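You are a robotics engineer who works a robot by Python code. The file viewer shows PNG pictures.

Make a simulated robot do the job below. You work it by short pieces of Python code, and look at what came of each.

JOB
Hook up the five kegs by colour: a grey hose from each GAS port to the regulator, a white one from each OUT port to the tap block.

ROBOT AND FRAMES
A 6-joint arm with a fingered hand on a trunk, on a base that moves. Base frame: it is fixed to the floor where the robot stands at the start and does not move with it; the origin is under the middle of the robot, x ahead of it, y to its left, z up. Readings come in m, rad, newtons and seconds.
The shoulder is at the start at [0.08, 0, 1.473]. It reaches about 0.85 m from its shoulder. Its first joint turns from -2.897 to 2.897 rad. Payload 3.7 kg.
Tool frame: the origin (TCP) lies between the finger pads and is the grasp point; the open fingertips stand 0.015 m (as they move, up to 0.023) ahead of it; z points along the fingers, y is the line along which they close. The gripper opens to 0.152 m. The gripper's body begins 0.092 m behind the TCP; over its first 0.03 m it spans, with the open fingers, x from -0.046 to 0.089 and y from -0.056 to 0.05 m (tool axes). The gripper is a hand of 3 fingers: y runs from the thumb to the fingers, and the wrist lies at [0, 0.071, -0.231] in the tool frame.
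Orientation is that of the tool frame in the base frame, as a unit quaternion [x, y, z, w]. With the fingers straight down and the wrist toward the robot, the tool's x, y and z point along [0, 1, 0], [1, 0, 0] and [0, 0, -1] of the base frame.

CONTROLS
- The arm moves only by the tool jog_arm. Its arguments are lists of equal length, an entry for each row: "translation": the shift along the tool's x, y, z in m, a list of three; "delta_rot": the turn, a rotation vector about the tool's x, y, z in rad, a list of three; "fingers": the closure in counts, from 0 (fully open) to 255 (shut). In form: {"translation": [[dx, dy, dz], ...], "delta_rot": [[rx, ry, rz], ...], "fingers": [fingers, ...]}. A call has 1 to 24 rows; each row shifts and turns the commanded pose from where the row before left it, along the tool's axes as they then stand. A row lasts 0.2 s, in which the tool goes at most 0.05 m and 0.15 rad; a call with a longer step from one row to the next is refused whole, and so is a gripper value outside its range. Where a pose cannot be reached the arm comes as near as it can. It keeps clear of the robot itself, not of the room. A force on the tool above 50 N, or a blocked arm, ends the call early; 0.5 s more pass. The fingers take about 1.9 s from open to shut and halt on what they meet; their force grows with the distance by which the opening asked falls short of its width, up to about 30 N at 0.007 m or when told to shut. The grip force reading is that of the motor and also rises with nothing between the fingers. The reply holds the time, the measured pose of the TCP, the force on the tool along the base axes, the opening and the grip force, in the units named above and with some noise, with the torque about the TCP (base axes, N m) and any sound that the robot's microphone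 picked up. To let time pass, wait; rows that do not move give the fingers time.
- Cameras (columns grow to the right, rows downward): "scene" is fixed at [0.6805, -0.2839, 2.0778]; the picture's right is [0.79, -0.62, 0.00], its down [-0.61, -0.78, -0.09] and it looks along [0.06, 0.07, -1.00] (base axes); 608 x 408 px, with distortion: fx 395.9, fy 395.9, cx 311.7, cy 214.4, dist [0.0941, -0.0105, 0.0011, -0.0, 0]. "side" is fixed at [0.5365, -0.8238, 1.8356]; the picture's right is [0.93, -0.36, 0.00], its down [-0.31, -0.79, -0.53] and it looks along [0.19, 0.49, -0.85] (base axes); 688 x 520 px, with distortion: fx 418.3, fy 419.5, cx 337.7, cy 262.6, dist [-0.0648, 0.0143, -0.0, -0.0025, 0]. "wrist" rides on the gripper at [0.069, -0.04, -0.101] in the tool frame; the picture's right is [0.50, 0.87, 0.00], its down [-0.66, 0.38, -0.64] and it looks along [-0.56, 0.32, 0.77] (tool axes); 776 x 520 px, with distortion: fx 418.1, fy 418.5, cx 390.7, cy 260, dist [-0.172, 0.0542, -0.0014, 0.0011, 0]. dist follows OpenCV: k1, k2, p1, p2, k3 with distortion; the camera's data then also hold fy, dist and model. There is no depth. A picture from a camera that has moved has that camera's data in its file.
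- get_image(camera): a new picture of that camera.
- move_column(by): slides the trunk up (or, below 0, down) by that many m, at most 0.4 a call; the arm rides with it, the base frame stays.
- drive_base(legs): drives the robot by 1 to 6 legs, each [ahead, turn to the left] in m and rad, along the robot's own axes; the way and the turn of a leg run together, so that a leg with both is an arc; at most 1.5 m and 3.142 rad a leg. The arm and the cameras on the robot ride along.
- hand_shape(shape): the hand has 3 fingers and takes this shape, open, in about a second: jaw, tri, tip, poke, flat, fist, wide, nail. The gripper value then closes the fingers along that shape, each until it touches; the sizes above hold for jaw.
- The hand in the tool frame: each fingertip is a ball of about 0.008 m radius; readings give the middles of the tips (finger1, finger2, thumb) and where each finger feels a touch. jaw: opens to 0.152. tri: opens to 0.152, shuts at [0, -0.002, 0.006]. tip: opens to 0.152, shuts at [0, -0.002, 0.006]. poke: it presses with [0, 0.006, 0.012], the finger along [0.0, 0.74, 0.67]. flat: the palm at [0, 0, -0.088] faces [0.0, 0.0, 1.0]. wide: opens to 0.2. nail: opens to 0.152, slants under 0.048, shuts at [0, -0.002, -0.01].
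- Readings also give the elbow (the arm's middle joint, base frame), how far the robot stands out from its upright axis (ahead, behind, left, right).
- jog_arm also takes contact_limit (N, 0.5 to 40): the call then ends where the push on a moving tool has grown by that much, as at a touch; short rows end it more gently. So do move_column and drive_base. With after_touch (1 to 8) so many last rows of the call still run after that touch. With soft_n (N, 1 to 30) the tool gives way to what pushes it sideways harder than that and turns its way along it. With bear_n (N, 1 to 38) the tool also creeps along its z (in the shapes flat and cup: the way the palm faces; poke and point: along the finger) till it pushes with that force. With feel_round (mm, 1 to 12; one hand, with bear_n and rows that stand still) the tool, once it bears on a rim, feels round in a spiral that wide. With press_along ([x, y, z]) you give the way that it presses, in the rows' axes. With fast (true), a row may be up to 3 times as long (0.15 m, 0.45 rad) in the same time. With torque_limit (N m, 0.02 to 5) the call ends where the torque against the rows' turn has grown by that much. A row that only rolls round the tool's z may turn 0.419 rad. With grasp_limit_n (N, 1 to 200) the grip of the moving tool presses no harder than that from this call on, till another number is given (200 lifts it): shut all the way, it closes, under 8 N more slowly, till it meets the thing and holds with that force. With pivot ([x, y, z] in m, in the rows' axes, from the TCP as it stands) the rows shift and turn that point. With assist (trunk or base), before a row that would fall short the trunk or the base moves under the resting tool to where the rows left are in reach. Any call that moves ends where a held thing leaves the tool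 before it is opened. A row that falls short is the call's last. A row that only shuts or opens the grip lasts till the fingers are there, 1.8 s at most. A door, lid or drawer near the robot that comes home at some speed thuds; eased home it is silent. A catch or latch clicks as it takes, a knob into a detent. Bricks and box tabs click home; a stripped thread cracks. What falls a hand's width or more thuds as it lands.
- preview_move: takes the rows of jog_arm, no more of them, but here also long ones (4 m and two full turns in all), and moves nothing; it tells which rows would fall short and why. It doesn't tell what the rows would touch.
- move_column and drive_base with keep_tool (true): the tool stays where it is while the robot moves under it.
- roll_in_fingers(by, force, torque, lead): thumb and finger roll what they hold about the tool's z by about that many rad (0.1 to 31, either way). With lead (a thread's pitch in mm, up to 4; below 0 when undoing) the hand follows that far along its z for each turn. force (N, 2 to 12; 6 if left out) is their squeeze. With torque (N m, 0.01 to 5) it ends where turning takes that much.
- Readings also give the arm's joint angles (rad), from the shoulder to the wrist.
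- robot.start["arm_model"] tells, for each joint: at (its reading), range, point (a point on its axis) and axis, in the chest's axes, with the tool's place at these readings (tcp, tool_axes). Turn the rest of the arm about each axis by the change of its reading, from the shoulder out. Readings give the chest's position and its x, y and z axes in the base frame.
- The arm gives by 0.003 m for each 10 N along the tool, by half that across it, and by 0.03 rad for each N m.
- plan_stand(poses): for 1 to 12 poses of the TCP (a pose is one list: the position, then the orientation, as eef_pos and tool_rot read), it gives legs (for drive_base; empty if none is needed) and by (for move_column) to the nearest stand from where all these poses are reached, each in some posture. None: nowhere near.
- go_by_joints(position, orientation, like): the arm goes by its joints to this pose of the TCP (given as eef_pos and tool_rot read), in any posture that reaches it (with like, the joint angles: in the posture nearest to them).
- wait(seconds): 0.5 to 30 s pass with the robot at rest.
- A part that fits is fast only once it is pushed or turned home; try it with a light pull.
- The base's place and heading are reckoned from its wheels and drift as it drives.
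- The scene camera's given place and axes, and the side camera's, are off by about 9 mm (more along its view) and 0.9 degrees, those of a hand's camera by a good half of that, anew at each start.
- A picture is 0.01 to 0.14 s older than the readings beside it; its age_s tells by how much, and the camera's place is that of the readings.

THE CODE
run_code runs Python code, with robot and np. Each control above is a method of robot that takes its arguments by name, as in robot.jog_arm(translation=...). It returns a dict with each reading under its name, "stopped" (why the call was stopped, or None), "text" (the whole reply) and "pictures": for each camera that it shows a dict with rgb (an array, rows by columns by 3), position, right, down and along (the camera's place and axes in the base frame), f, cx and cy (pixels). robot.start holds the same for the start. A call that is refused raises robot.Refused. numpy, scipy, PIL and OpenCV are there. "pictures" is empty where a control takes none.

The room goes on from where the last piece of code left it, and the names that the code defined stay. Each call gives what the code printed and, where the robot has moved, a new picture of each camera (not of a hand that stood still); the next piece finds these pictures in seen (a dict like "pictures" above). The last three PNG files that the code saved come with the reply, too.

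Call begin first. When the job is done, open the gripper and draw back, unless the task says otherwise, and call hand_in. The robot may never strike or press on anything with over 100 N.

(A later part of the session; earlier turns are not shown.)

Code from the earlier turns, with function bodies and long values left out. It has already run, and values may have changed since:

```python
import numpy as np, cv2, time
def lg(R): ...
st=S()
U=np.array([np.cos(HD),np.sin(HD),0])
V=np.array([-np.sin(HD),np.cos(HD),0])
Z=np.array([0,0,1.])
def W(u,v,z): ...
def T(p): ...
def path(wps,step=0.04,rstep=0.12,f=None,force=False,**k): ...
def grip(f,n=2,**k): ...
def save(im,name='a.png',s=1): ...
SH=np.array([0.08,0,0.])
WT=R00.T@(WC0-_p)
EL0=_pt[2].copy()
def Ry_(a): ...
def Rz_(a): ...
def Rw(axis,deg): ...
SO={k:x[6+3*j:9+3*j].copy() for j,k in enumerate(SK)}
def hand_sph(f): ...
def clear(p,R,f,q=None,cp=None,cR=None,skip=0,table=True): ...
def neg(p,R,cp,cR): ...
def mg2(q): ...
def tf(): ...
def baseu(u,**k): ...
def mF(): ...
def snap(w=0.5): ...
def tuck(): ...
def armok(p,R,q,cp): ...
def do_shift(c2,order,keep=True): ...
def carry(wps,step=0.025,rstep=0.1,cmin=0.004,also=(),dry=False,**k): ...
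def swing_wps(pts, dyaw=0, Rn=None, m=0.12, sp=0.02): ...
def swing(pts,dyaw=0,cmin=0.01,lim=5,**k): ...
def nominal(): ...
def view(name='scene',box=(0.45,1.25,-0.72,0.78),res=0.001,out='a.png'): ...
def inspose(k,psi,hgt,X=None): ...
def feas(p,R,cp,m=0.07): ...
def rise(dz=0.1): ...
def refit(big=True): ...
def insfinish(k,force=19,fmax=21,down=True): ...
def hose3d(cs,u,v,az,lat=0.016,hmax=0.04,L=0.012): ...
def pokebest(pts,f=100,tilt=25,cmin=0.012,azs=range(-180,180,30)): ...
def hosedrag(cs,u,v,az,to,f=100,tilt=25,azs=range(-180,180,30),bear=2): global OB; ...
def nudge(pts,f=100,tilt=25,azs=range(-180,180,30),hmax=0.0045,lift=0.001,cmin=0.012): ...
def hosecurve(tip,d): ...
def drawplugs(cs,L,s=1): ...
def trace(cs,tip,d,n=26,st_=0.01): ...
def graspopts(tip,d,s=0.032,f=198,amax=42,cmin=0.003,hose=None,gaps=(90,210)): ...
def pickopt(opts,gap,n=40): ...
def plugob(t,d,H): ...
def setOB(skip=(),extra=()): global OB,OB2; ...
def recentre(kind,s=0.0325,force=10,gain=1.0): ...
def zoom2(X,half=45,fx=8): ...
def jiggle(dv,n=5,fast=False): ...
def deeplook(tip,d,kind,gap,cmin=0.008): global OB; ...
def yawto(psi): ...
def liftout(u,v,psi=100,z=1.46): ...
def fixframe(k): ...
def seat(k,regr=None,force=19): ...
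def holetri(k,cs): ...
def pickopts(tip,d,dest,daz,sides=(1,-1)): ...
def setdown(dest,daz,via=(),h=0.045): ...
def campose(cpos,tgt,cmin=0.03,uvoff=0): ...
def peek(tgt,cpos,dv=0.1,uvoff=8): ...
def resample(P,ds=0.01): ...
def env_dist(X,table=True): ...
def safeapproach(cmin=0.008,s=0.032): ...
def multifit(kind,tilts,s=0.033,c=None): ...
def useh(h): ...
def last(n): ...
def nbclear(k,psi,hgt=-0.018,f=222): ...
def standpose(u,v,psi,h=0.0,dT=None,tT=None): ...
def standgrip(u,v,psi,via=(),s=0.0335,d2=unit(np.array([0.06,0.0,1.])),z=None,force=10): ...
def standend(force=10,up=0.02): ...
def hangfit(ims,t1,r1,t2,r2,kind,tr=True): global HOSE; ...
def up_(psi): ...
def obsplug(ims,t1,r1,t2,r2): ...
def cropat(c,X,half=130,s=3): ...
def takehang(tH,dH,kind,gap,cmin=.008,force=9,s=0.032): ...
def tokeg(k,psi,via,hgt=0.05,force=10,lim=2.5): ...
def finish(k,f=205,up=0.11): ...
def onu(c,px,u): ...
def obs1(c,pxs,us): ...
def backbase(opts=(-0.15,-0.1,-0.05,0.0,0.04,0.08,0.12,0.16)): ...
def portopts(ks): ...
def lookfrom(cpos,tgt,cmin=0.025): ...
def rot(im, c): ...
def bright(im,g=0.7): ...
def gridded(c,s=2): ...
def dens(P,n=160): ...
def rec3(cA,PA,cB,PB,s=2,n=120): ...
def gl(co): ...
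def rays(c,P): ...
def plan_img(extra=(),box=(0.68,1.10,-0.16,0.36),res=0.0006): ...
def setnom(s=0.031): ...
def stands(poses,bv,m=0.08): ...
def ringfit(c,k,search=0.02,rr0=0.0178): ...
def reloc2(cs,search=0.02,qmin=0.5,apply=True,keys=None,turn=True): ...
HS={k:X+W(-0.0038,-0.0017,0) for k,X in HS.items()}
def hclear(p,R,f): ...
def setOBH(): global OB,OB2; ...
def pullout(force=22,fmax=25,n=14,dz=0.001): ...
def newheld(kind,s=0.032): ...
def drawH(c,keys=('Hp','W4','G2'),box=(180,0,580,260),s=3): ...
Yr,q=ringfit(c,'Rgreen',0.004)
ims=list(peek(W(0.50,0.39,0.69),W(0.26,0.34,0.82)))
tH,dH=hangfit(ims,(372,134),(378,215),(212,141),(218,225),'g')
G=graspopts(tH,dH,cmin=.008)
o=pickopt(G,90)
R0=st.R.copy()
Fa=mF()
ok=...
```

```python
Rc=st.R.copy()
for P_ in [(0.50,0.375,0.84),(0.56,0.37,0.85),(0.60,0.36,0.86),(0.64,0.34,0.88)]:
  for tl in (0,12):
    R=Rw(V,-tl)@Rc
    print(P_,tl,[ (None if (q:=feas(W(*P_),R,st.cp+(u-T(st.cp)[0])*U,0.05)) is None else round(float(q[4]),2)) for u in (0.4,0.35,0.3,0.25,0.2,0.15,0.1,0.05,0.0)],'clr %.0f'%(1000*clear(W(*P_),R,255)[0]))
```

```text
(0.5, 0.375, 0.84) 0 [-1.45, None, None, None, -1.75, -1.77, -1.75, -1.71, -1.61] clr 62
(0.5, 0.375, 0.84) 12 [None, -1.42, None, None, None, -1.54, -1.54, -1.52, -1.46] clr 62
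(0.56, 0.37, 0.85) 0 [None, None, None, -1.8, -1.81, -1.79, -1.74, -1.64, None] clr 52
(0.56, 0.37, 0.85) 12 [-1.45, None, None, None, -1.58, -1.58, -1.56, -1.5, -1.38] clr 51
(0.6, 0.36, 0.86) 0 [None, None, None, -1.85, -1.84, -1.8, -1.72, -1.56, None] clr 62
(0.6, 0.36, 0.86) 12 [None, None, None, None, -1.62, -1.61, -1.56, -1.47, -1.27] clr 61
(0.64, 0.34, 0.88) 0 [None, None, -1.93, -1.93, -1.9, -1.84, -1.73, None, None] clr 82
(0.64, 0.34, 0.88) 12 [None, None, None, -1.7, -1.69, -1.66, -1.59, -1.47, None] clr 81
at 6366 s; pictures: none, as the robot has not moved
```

```python
print(last('armok'))
for u in (0.4,0.37,0.35,0.3,0.25,0.2):
    cp=st.cp+(u-T(st.cp)[0])*U;q=neg(st.p,st.R,cp,st.cR);print(u,q.round(2),round(float(mg2(q)),2),armok(st.p,st.R,q,cp))
import heapq
def bfs():
    st0=(0,0,0,0,0,0);cache={}
    def pose(s): return st.p+W(0.02*s[0],0.02*s[1],0.02*s[2]),Rw(Z,8*s[5])@Rw(V,-6*s[3])@Rc,st.cp-0.025*s[4]*U
    def ok(s):
        if s not in cache:
            p,R,cp=pose(s);cache[s]=feas(p,R,cp,0.08) if clear(p,R,255)[0]>0.03 else None
        return cache[s]
    H=[(0,0,st0,[st0])];seen_={st0};n=0
    while H and n<6000:
        _,g,s,P=heapq.heappop(H);n+=1
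        if s[4]>=9: return [pose(x) for x in P],P
        for i,(lo,hi) in enumerate(((0,10),(-4,4),(0,3),(-3,4),(0,9),(-2,8))):
            for d in (-1,1):
                t=list(s);t[i]+=d;t=tuple(t)
                if lo<=t[i]<=hi and t not in seen_ and ok(t) is not None and (ok(s) is None or np.abs(ok(t)-ok(s)).max()<0.5):
                    seen_.add(t);heapq.heappush(H,(g+1+3*(9-t[4]),g+1,t,P+[t]))
    return None,n
PL,P=bfs();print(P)
```

```text
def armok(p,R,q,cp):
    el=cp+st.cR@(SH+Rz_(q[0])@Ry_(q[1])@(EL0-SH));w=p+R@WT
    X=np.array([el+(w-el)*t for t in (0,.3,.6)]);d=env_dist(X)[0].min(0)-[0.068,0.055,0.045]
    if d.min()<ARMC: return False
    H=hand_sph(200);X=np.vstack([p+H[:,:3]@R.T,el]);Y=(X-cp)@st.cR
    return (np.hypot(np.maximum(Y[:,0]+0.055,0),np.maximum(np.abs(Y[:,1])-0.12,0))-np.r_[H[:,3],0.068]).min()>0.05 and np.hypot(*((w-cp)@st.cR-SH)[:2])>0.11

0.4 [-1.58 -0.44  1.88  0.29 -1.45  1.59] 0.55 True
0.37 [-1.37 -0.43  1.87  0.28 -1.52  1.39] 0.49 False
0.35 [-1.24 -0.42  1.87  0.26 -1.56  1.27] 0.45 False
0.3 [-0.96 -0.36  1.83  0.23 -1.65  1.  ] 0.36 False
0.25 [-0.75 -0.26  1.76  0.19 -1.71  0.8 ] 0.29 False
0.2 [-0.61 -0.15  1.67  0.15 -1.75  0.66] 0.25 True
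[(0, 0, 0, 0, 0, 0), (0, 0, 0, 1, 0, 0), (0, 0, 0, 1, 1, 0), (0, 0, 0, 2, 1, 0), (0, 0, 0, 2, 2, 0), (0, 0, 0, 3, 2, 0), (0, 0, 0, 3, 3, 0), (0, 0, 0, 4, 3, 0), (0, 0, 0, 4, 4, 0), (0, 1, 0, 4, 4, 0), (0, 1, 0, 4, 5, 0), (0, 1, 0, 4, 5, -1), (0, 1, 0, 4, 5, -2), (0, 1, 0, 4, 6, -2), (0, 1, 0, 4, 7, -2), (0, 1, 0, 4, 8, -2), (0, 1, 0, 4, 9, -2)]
at 6366 s; pictures: none, as the robot has not moved
```

```python
def colclr(p,R,cp):
    q=neg(p,R,cp,st.cR);el=cp+st.cR@(SH+Rz_(q[0])@Ry_(q[1])@(EL0-SH));H=hand_sph(200);X=np.vstack([p+H[:,:3]@R.T,el]);Y=(X-cp)@st.cR
    d=np.hypot(np.maximum(Y[:,0]+0.055,0),np.maximum(np.abs(Y[:,1])-0.12,0))-np.r_[H[:,3],0.068];w=p+R@WT
    return int(1000*d.min()),int(d.argmin()),round(float(mg2(q)),2),int(1000*np.hypot(*((w-cp)@st.cR-SH)[:2]))
for P_,tl in [((0.50,0.375,0.84),0),((0.54,0.41,0.84),6),((0.58,0.42,0.84),6),((0.62,0.42,0.84),6),((0.56,0.45,0.84),6)]:
    print(P_,tl,[colclr(W(*P_),Rw(V,-tl)@Rc,st.cp+(u-T(st.cp)[0])*U) for u in (0.4,0.36,0.32,0.28,0.24,0.2)])
```

```text
(0.5, 0.375, 0.84) 0 [(64, 21, 0.56, 143), (40, 26, 0.48, 146), (21, 26, 0.4, 159), (18, 26, 0.33, 181), (29, 26, 0.29, 208), (50, 26, 0.25, 239)]
(0.54, 0.41, 0.84) 6 [(61, 26, 0.52, 177), (46, 26, 0.47, 183), (39, 26, 0.43, 198), (43, 26, 0.4, 218), (56, 26, 0.37, 244), (78, 26, 0.36, 273)]
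(0.58, 0.42, 0.84) 6 [(50, 26, 0.47, 193), (44, 26, 0.43, 207), (48, 26, 0.4, 226), (62, 26, 0.37, 251), (83, 26, 0.36, 279), (109, 26, 0.37, 310)]
(0.62, 0.42, 0.84) 6 [(44, 26, 0.43, 207), (48, 26, 0.4, 226), (62, 26, 0.37, 251), (83, 26, 0.36, 279), (109, 26, 0.37, 310), (141, 26, 0.39, 343)]
(0.56, 0.45, 0.84) 6 [(61, 26, 0.47, 219), (57, 26, 0.44, 227), (59, 26, 0.41, 242), (69, 26, 0.39, 262), (86, 26, 0.38, 287), (109, 26, 0.38, 314)]
at 6366 s; pictures: none, as the robot has not moved
```

```python
R1=Rw(V,-6)@Rc
r=path([(W(0.52,0.42,0.845),Rw(V,-3)@Rc),(W(0.56,0.45,0.845),R1)],step=0.02,rstep=0.08,contact_limit=3);print(r['stopped'])
if not r['stopped']:
    do_shift(st.cp+(0.08-T(st.cp)[0])*U,'b');print(T(st.p),T(st.cp),st.q.round(2))
    st.Rn=up_(0);st.tilt=40
    print('lean now',np.degrees(np.linalg.norm(lg(st.R.T@st.Rn))).round(0))
    wp,Rn,tl=swing_wps([W(0.60,0.36,0.90),W(0.66,0.22,0.98),W(0.70,0.12,1.03)],70);print(tl)
```

```text
None
[0.5636 0.4533 0.8463] [0.0841 0.2308 1.4715] [-0.56  0.41  0.94  0.08 -1.52  0.59]
lean now 17.0
[40. 36. 32. 28. 24. 20. 16. 16. 16. 16. 20. 20. 20. 16. 16. 16. 12.  8.  4.  0.  0.  0.]
at 6378 s; pictures: scene, wrist, side
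```

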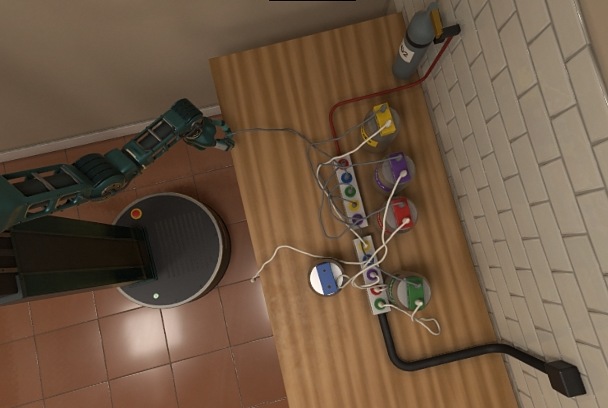

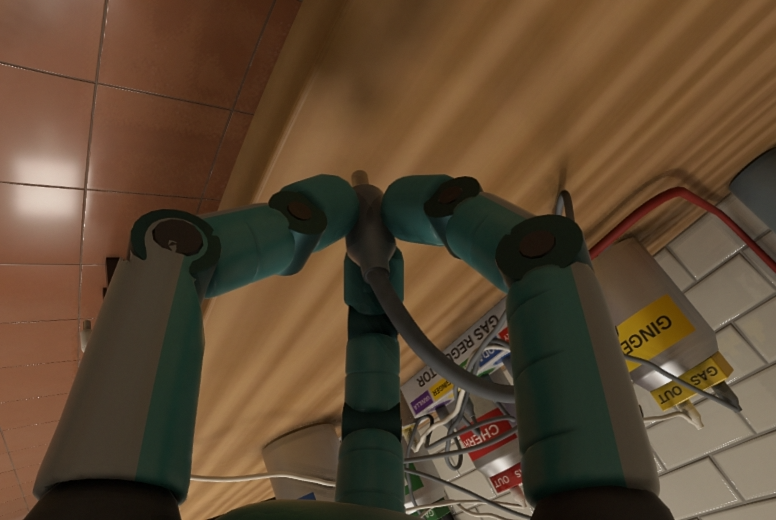

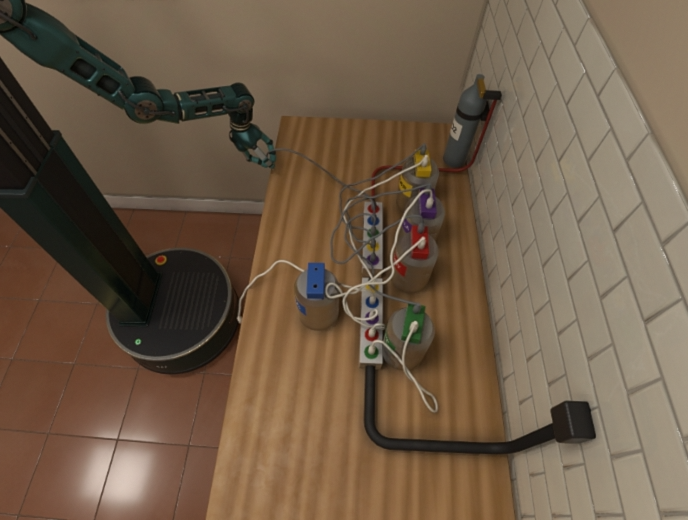

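```python
st.tilt=17;Fa=mF()
ok=swing([W(0.62,0.36,0.90),W(0.68,0.22,0.97),W(0.72,0.12,1.02)],dyaw=62,lim=2.5)
c=snap(1.0);print(ok,mF()-Fa);h=refit()
view('scene',(0.55,1.15,-0.25,0.55),res=0.0007)
```

```text
swing end [0.719 0.118 1.019] tilt 4.0 q [ 0.19  0.92  0.66 -0.47 -1.65 -1.25] F [0.7 0.2 0.1]
True [-0.0469  0.669   0.22  ]
reheld: sc 53.4 rms 0.59 n 102 pin 16 centre -1.3 -0.6 tilt -1.6 -10.5 s 35.4 moved [-0.   0.1  0. ]
at 6402 s; pictures: scene, wrist, side, a.png
```

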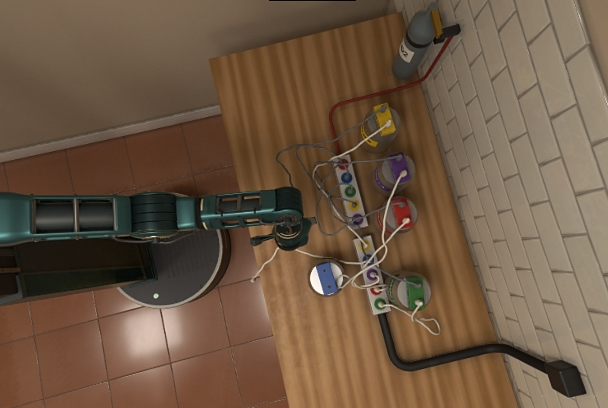

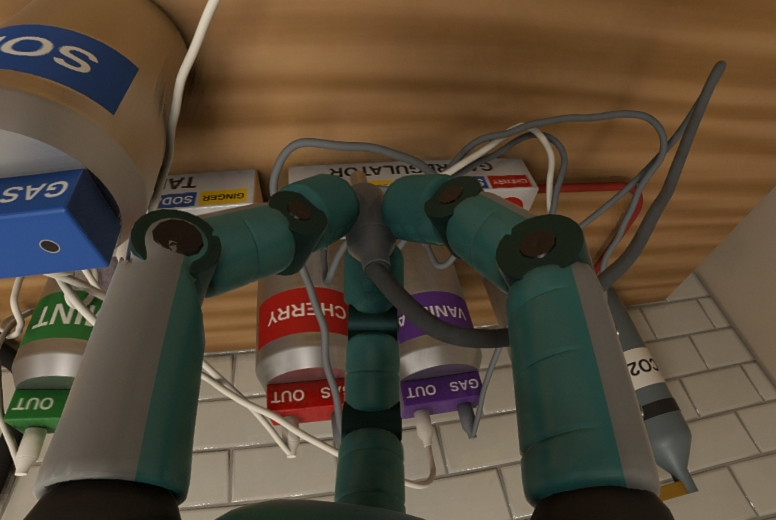

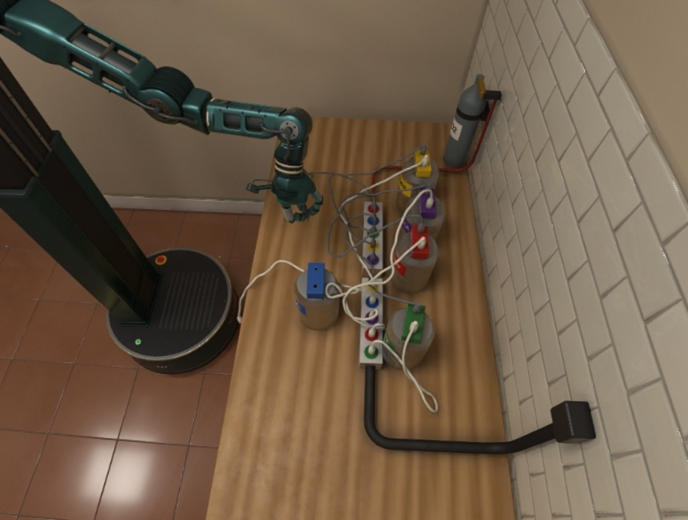

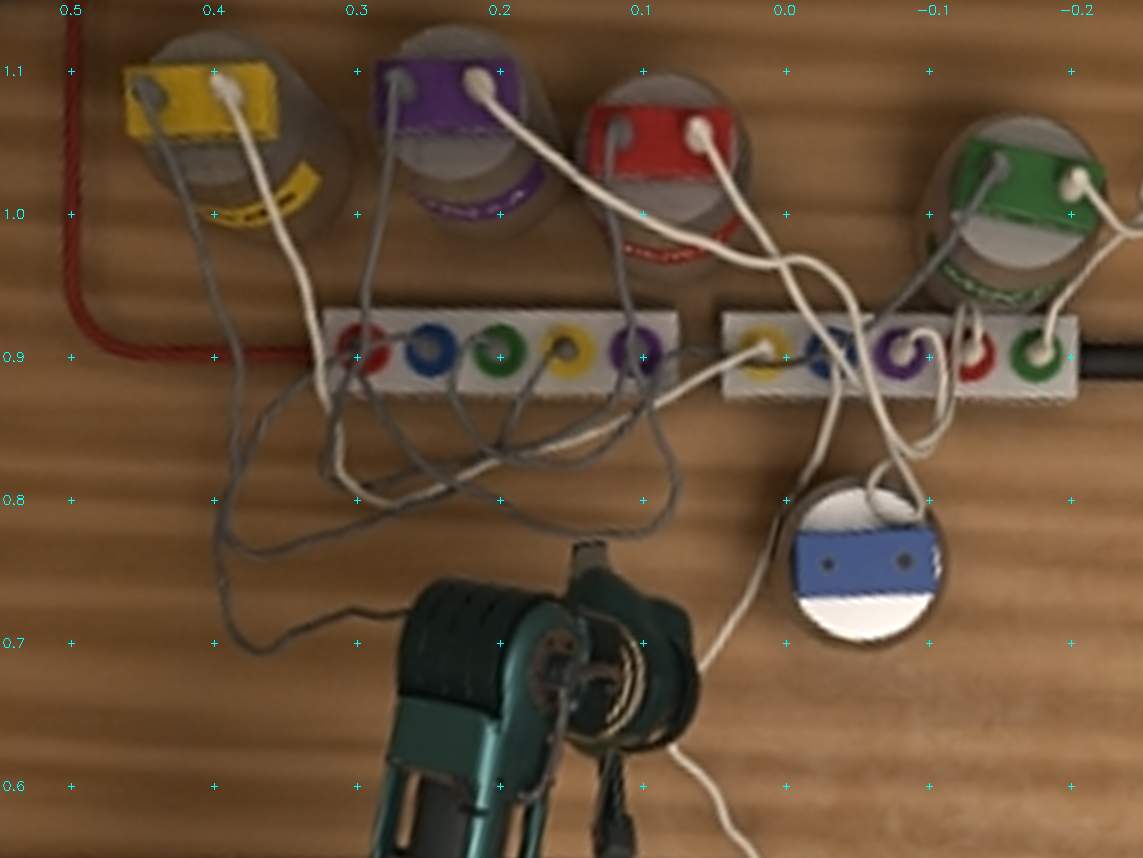

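```python
psi=70
im=tokeg('B1',psi,[(W(0.74,0.06,1.045),up_(psi))],hgt=0.035,force=11)
save(im,'a.png')
view('scene',(0.55,1.15,-0.25,0.55),res=0.0008,out='b.png')
```

```text
stand -> [0.16  0.232 1.472]
  stand -> [0.2   0.234 1.472]
carried True pull [-0.3  0.1  0.3] [ 0.75  -0.023  1.05 ]
  f 255 r [12.2 13.4 13.5] z [6.2 6.1 6.3] open 0.012 gf 7.9 touch [[0.0068, 0.0024, 0.0045], [-0.008, 0.0034, 0.0056], [-0.0001, -0.0084, 0.007]] F [-0.   0.4 -0.3]
reheld: sc 52.2 rms 0.54 n 90 pin 22 centre -1.6 0.2 tilt 0.3 -11.4 s 38.3 moved [ 0.1  0.1 -0. ]
reheld: sc 51.2 rms 0.50 n 94 pin 24 centre -1.6 0.1 tilt -0.2 -11.2 s 38.3 moved [-0.3  0.1  0.1]
hole q 0.73 off nominal [1.  0.1 0. ] tip-hole [-0.6  1.2 28. ]
reheld: sc 51.6 rms 0.51 n 95 pin 22 centre -1.6 0.1 tilt -0.5 -10.7 s 38.4 moved [-0.2  0.2  0.2]
hole q 0.71 off nominal [0.4 0.1 0. ] tip-hole [ 0.5 -0.5 17.2]
at 6425 s; pictures: scene, wrist, side, a.png, b.png
```

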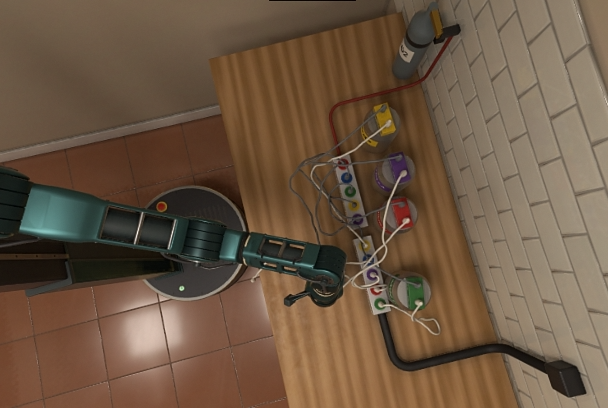

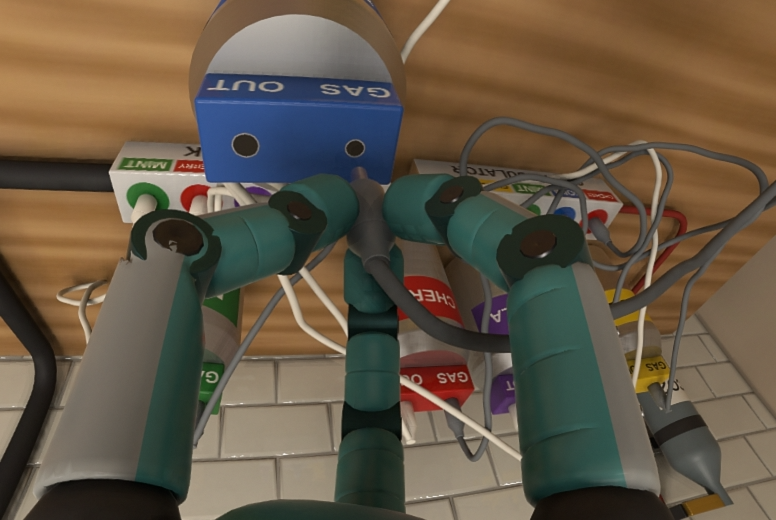

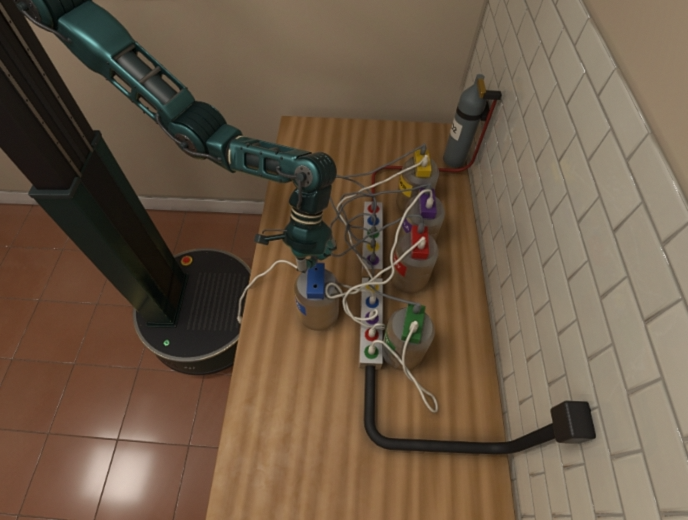

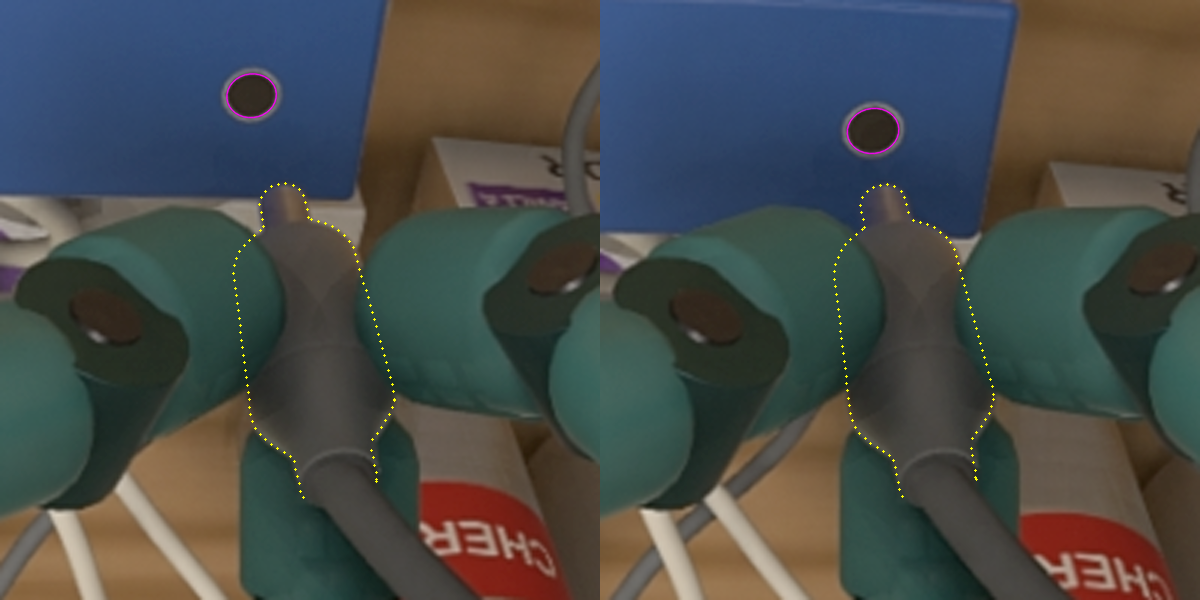

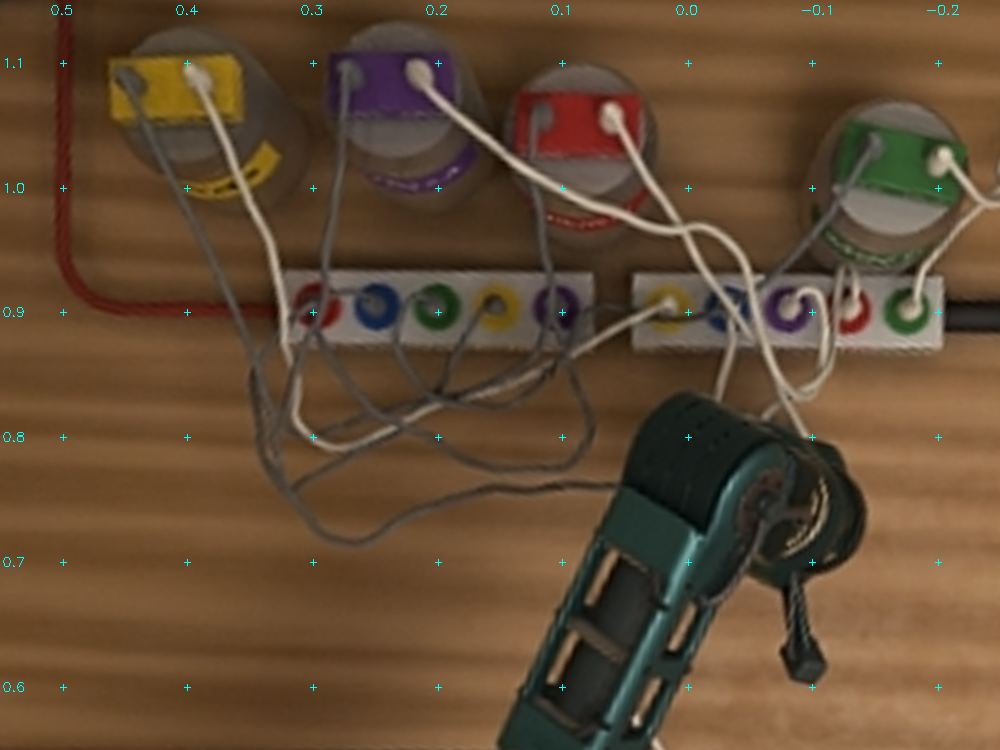

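```python
finish('B1',f=208)
```

```text
left [-0.1  0.1 -0.4]
STOPPED: stopped in row 10: the force on the tool changed by as much as was asked; t
tip-hole [ 1.3  0.5 -7.4] F [0.7 0.6 1. ] touch [[7.5, 2.1, 4.8], [-7.7, 2.9, 6.0], [0.5, -9.6, 7.2]]
8.7:3(1) 9.0:4(1) 10.4:6(1)
tip-hole [ 0.8 -1.  -9.9] F [0.2 0.8 6. ] touch [[7.0, 2.3, 4.7], [-6.5, 3.2, 6.0], [0.1, -8.9, 5.7]]
  >> heard: snap
10.6:6(1) 13.6:6(2) 13.3:7(1) 15.4:9(1) 15.5:9(1) 14.8:13(2) 15.3:14(2) 15.8:15(2) 16.3:17(2) 17.4:17(1) 21.4:15(2)
tip-hole [  3.2  -0.1 -22.1] F [ 0.8  1.3 13.8] touch [[6.0, 1.8, 3.8], [-7.7, 3.1, 5.2], [0.6, -8.1, 6.6]]
seated True
  unload depth 21.1 F [-0.1  0.5  0.4]
  unload depth 20.8 F [ 1.2 -0.3 -3.8]
  unload depth 21.0 F [-0.2  0.3  0.1]
pull test ok ['B1', 'G1', 'G2', 'P1', 'P2', 'R1', 'R2', 'Rblue', 'Rgreen', 'Rpurple', 'Rred', 'Ryellow', 'Tblue', 'Tgreen', 'Tpurple', 'Tred', 'Tyellow', 'Y1', 'Y2']
at 6472 s; pictures: scene, wrist, side
```

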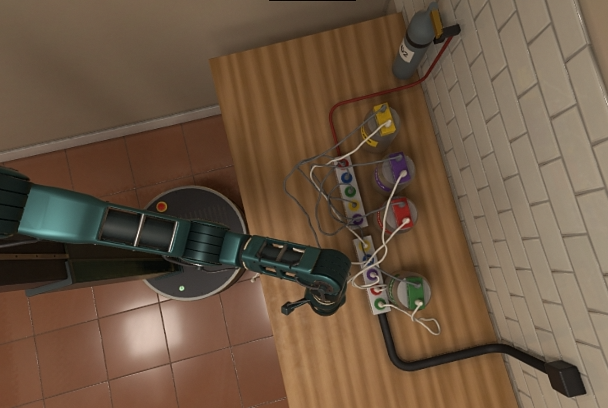

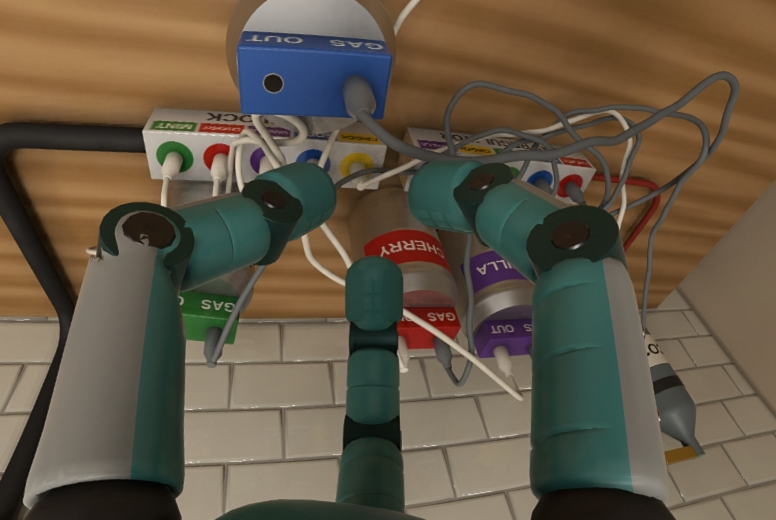

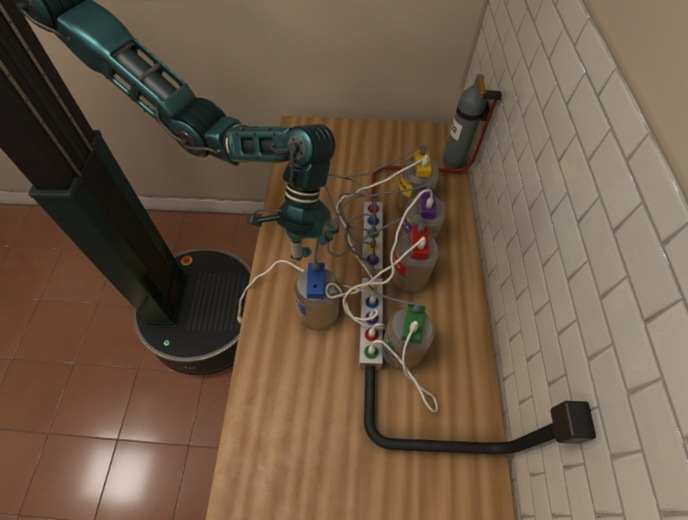

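```python
HS['G4']=np.linspace(SO['B1']+0.07*Z,W(0.73,0.27,0.88),50);setOBH()
rise(0.06);grip(0,3);tuck();baseu(0.0)
ims=list(peek(W(0.50,0.0,0.63),W(0.26,-0.05,0.78)))
save(np.hstack([c['rgb'] for c in ims]),'a.png')
```

```text
at 6488 s; pictures: scene, wrist, side, a.png
```

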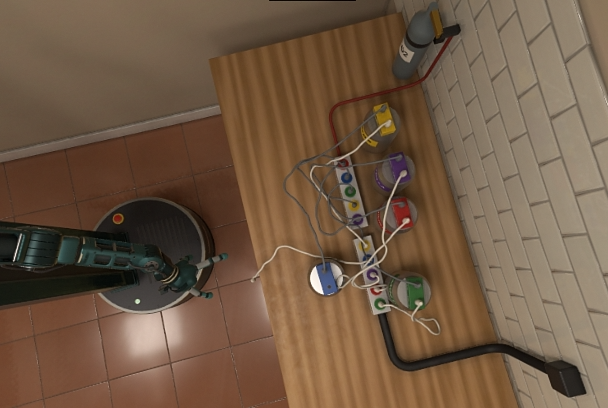

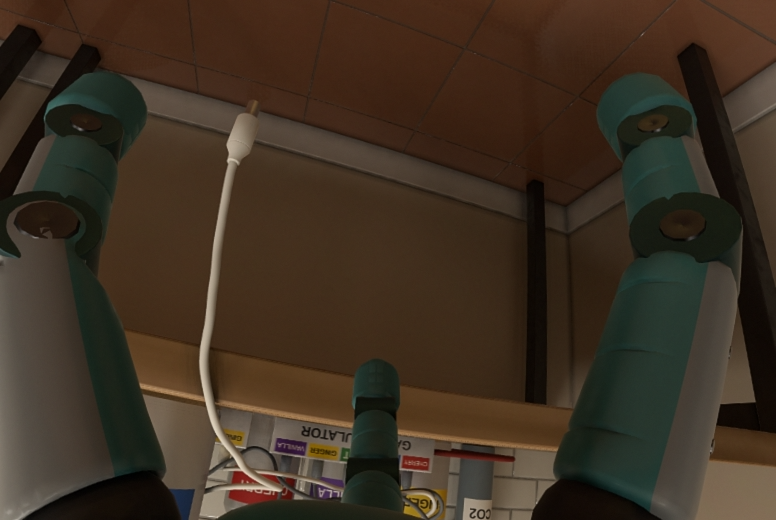

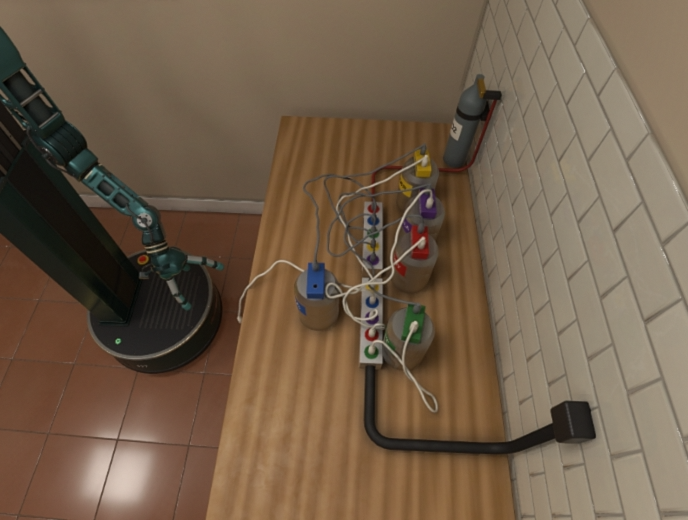

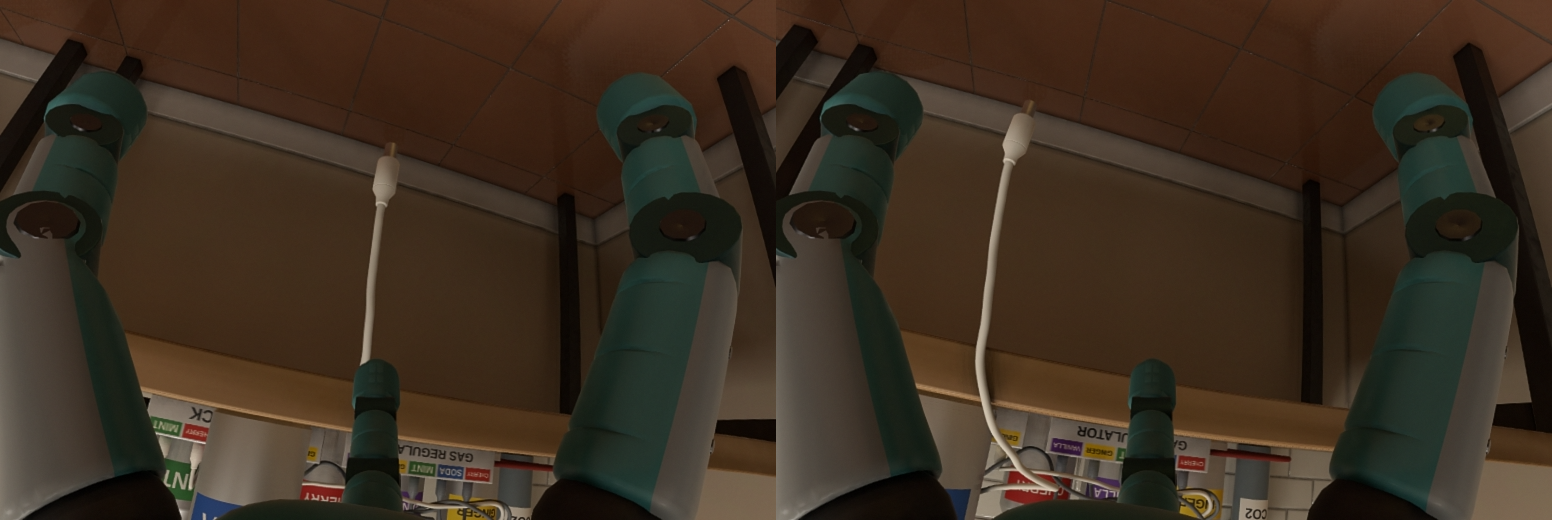

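```python
TAILS=[]
setOB()
tH,dH=hangfit(ims,(392,143),(381,205),(254,101),(233,163),'w')
print(T(tH),T(dH))
G=graspopts(tH,dH,cmin=.008);print(len(G));o=pickopt(G,90)
if o is not None: takehang(tH,dH,'w',90)
```

```text
tri [ 0.497 -0.005  0.586] 0.0000 0.0001 len 0.051
fit score 0.74 rms 0.18 n 137 tip [ 0.5    -0.0052  0.5859] az -20.9 el -88.4 moved [ 3.1 -0.1  0. ]
[ 0.5    -0.0052  0.5859] [ 0.0256 -0.0098 -0.9996]
602
gap 90 a 15 ro 0 gapaz 13 clr 31.1 other 50.0 stand [0.24 0.23 1.37] q [ 0.94  0.2   0.77 -0.42 -1.16 -0.94]
gap 90 a 15 ro 0 gapaz 13 clr 31.1 other 50.0 stand [0.24 0.23 1.37] q [ 0.94  0.2   0.77 -0.42 -1.16 -0.93]
  stand -> [0.313 0.232 1.371]
fit score 0.70 rms 0.35 n 244 tip [ 0.4949 -0.0054  0.5853] az -16.6 el -88.2 moved [-5.1 -0.2 -0.5]
direct clearance 20.1
a 12 ro 0 clr 24.2
  f 255 r [16.4 14.  12.5] z [5.5 5.8 6.5] open 0.0106 gf 5.1 touch [[0.0095, 0.005, 0.0045], [-0.0064, 0.0049, 0.006], [0.0017, -0.0054, 0.0077]] F [-0.1  0.   0. ]
cage centre [1.9 2.5] R 7.6 gaps [105. 141. 114.] gf 9.1
grasp True
reheld: sc 56.8 rms 0.42 n 118 pin 33 centre 2.2 2.4 tilt -1.0 -13.6 s 33.1 moved [ 0. -0. -0.]
cage centre [-6.4 -3.4] R 7.3 gaps [ 91.  88. 181.] gf 8.9
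reheld: sc 46.8 rms 0.52 n 82 pin 9 centre -6.7 -4.2 tilt -2.8 -11.8 s 32.0 moved [-0. -0.  0.]
  f 255 r [ 5.4 15.  15.5] z [5.3 4.9 4.3] open 0.0135 gf 9.3 touch [[-0.0003, -0.0002, 0.0037], [-0.0093, 0.0035, 0.0053], [-0.0033, -0.0098, 0.0059]] F [-0.1 -0.2  0.1]
at 6535 s; pictures: scene, wrist, side, a.png, b.png
```

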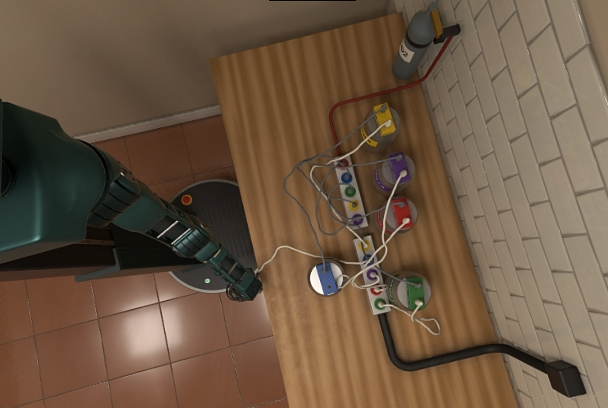

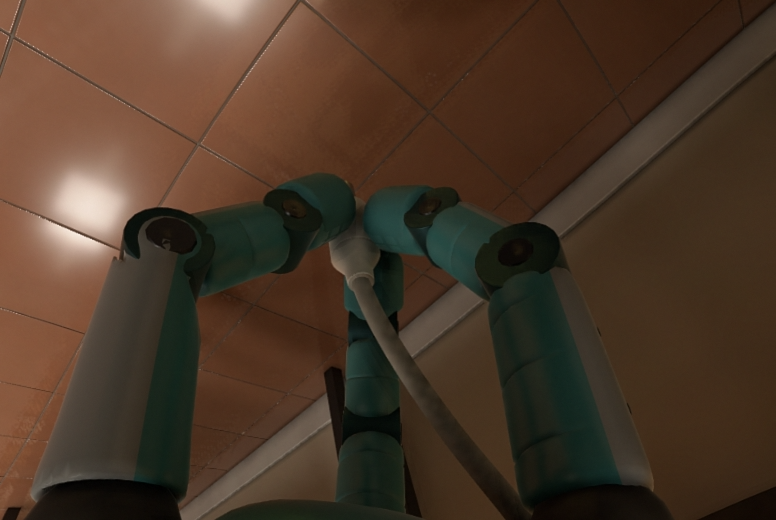

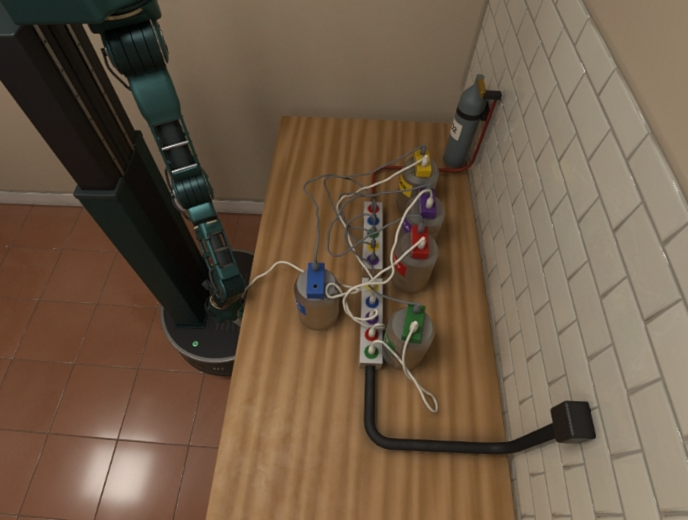

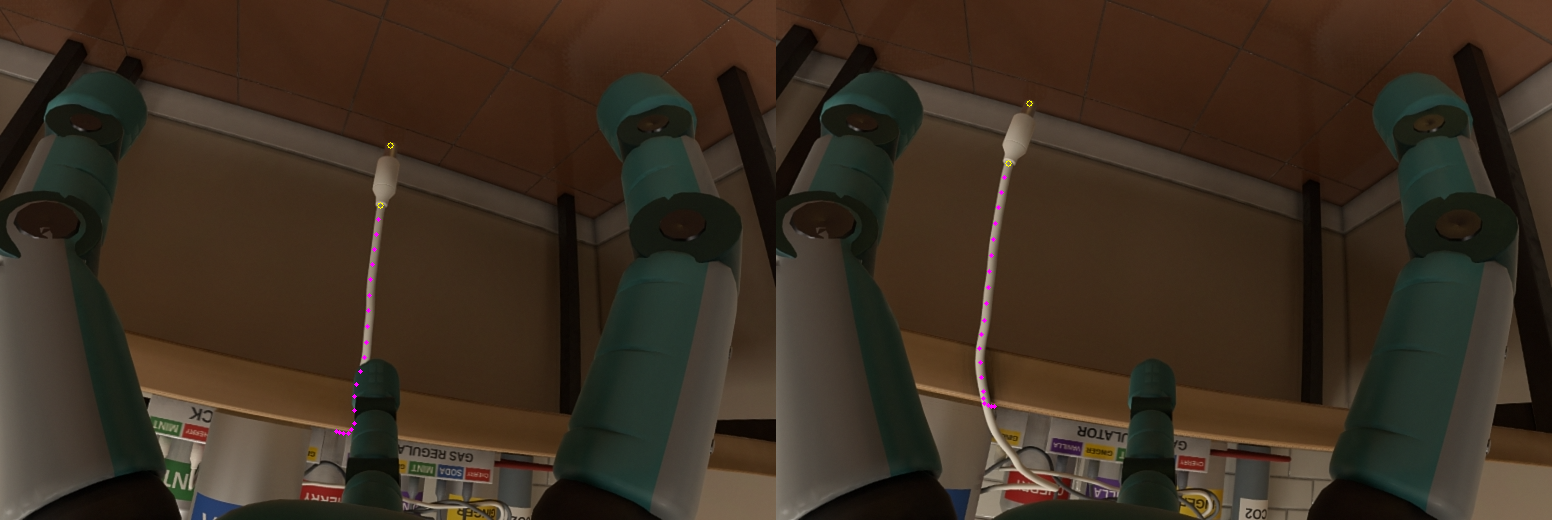

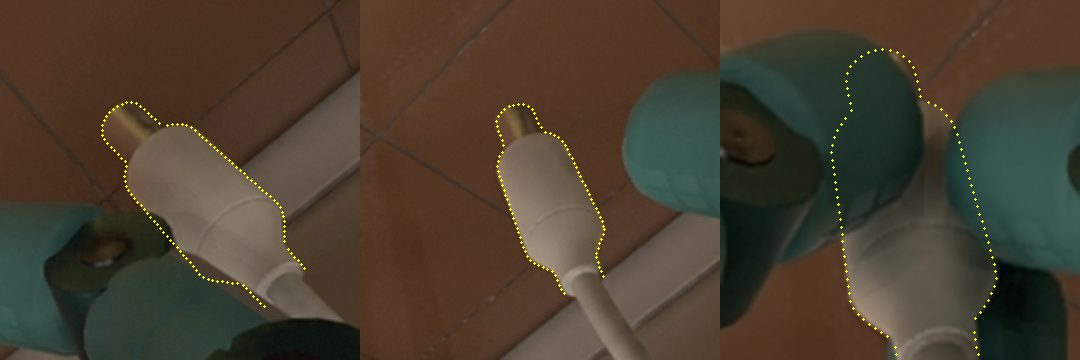

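```python
recentre('w',0.032,force=9,gain=0.6);tf()
```

```text
cage centre [ 0. -1.] R 8.0 gaps [121. 123. 116.] gf 9.2
reheld: sc 52.8 rms 0.51 n 116 pin 28 centre -0.2 -0.6 tilt -2.6 -12.5 s 34.3 moved [-0. -0. -0.]
  f 255 r [13.1 13.7 13.8] z [5.4 4.9 5.3] open 0.0141 gf 9.2 touch [[0.0069, 0.0035, 0.0043], [-0.007, 0.003, 0.0057], [0.0003, -0.0074, 0.0071]] F [-0.2 -0.  -0.4]
at 6544 s; pictures: scene, wrist, side
```

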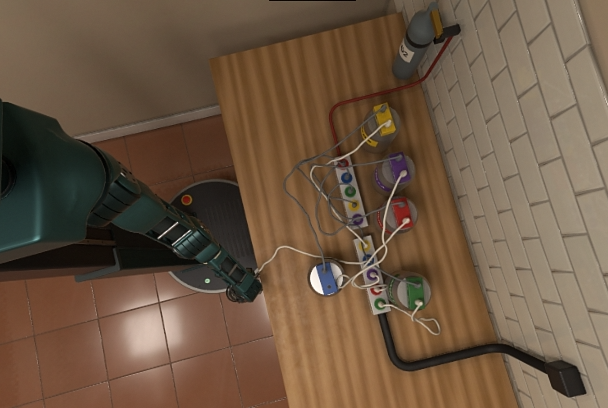

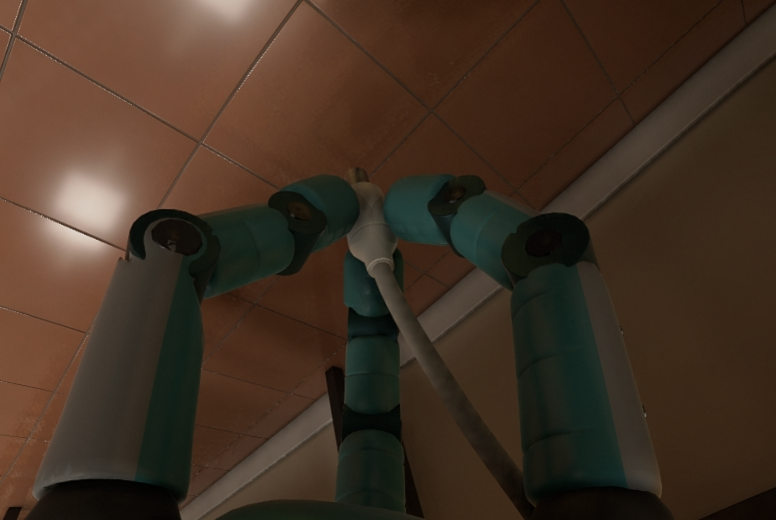

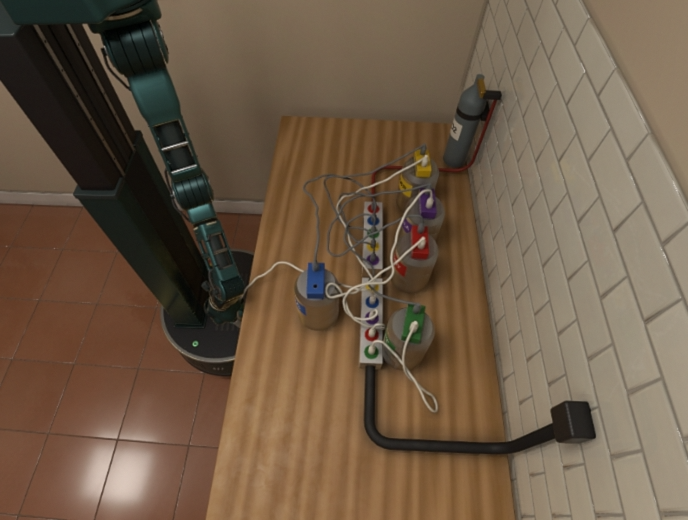

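```python
HOSE=None
for psi in (-170,-160,-150,-140,-130,80,90,100,110):
    print(psi,stands([inspose('B2',psi,h_) for h_ in (0.05,-0.025)],0.235)[:2],'clr %.0f'%(1000*clear(*inspose('B2',psi,-0.016),222)[0]),nbclear('B2',psi)[:1])
Fa=mF()
ok=carry([(W(0.465,-0.01,0.67),st.R),(W(0.455,-0.015,0.72),st.R),(W(0.455,-0.02,0.82),st.R)])
print(ok,T(st.p),mF()-Fa);h=refit()
backbase()
```

```text
-170 [(0.44, 0.24, 1.47), (0.42, 0.2, 1.42)] clr 4 [(np.float64(8.4), 'B1')]
-160 [(0.38, 0.24, 1.47), (0.37, 0.2, 1.42)] clr 4 [(np.float64(12.7), 'B1')]
-150 [(0.32, 0.24, 1.47), (0.32, 0.2, 1.42)] clr 4 [(np.float64(17.4), 'B1')]
-140 [(0.27, 0.16, 1.37), (0.26, 0.24, 1.47)] clr 4 [(np.float64(16.1), 'B1')]
-130 [(0.21, 0.16, 1.37), (0.19, 0.24, 1.47)] clr 4 [(np.float64(10.6), 'B1')]
80 [(0.32, 0.24, 1.47), (0.3, 0.2, 1.42)] clr 4 [(np.float64(17.7), 'B1')]
90 [(0.38, 0.24, 1.47), (0.36, 0.2, 1.42)] clr 4 [(np.float64(21.1), 'B1')]
100 [(0.43, 0.24, 1.47), (0.41, 0.2, 1.42)] clr 4 [(np.float64(19.0), 'B1')]
110 [(0.45, 0.2, 1.42), (0.44, 0.24, 1.47)] clr 4 [(np.float64(15.9), 'B1')]
  stand -> [0.398 0.235 1.371]
True [ 0.4563 -0.0195  0.8203] [1.0473 0.3034 0.59  ]
reheld: sc 54.2 rms 0.49 n 113 pin 27 centre -0.3 -0.5 tilt -3.3 -13.4 s 34.6 moved [ 0. -0. -0.]
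base [0.083 0.225 1.472]
at 6561 s; pictures: scene, wrist, side
```

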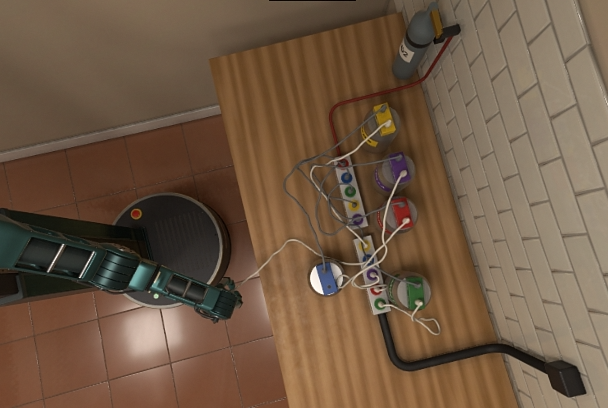

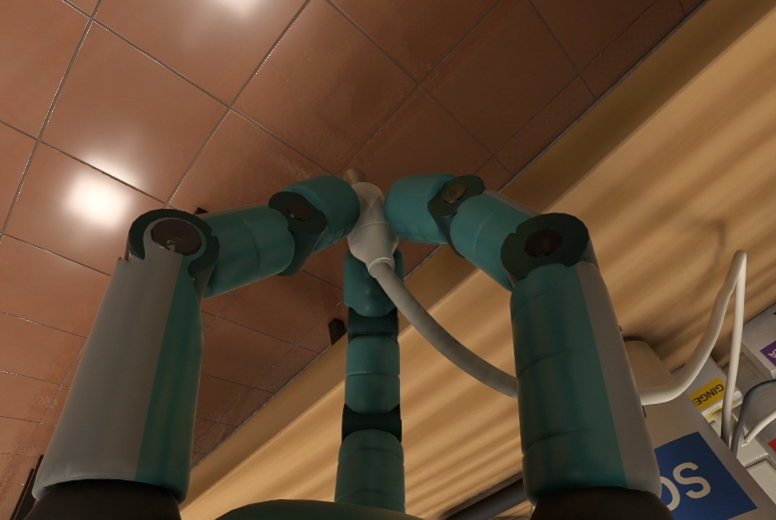

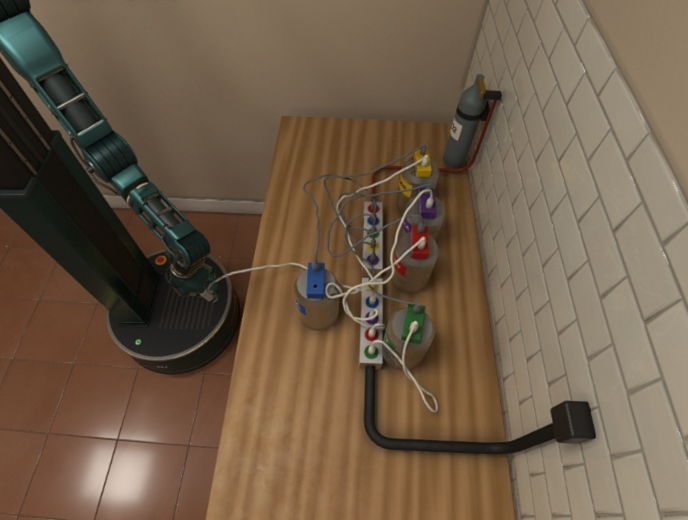

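```python
psi=112
print(yawto(psi))
ok=swing([W(0.50,-0.02,0.90),W(0.56,-0.03,0.99),W(0.63,-0.05,1.07)],dyaw=yawto(psi),lim=3)
if ok: h=refit()
```

```text
100
swing end [ 0.629 -0.05   1.069] tilt 0.0 q [ 0.5   0.85  0.98 -0.37 -1.5  -2.52] F [ 0.3  0.3 -1.1]
reheld: sc 62.5 rms 0.51 n 111 pin 22 centre -0.2 -0.7 tilt -2.1 -11.5 s 34.2 moved [-0.  0. -0.]
at 6574 s; pictures: scene, wrist, side
```

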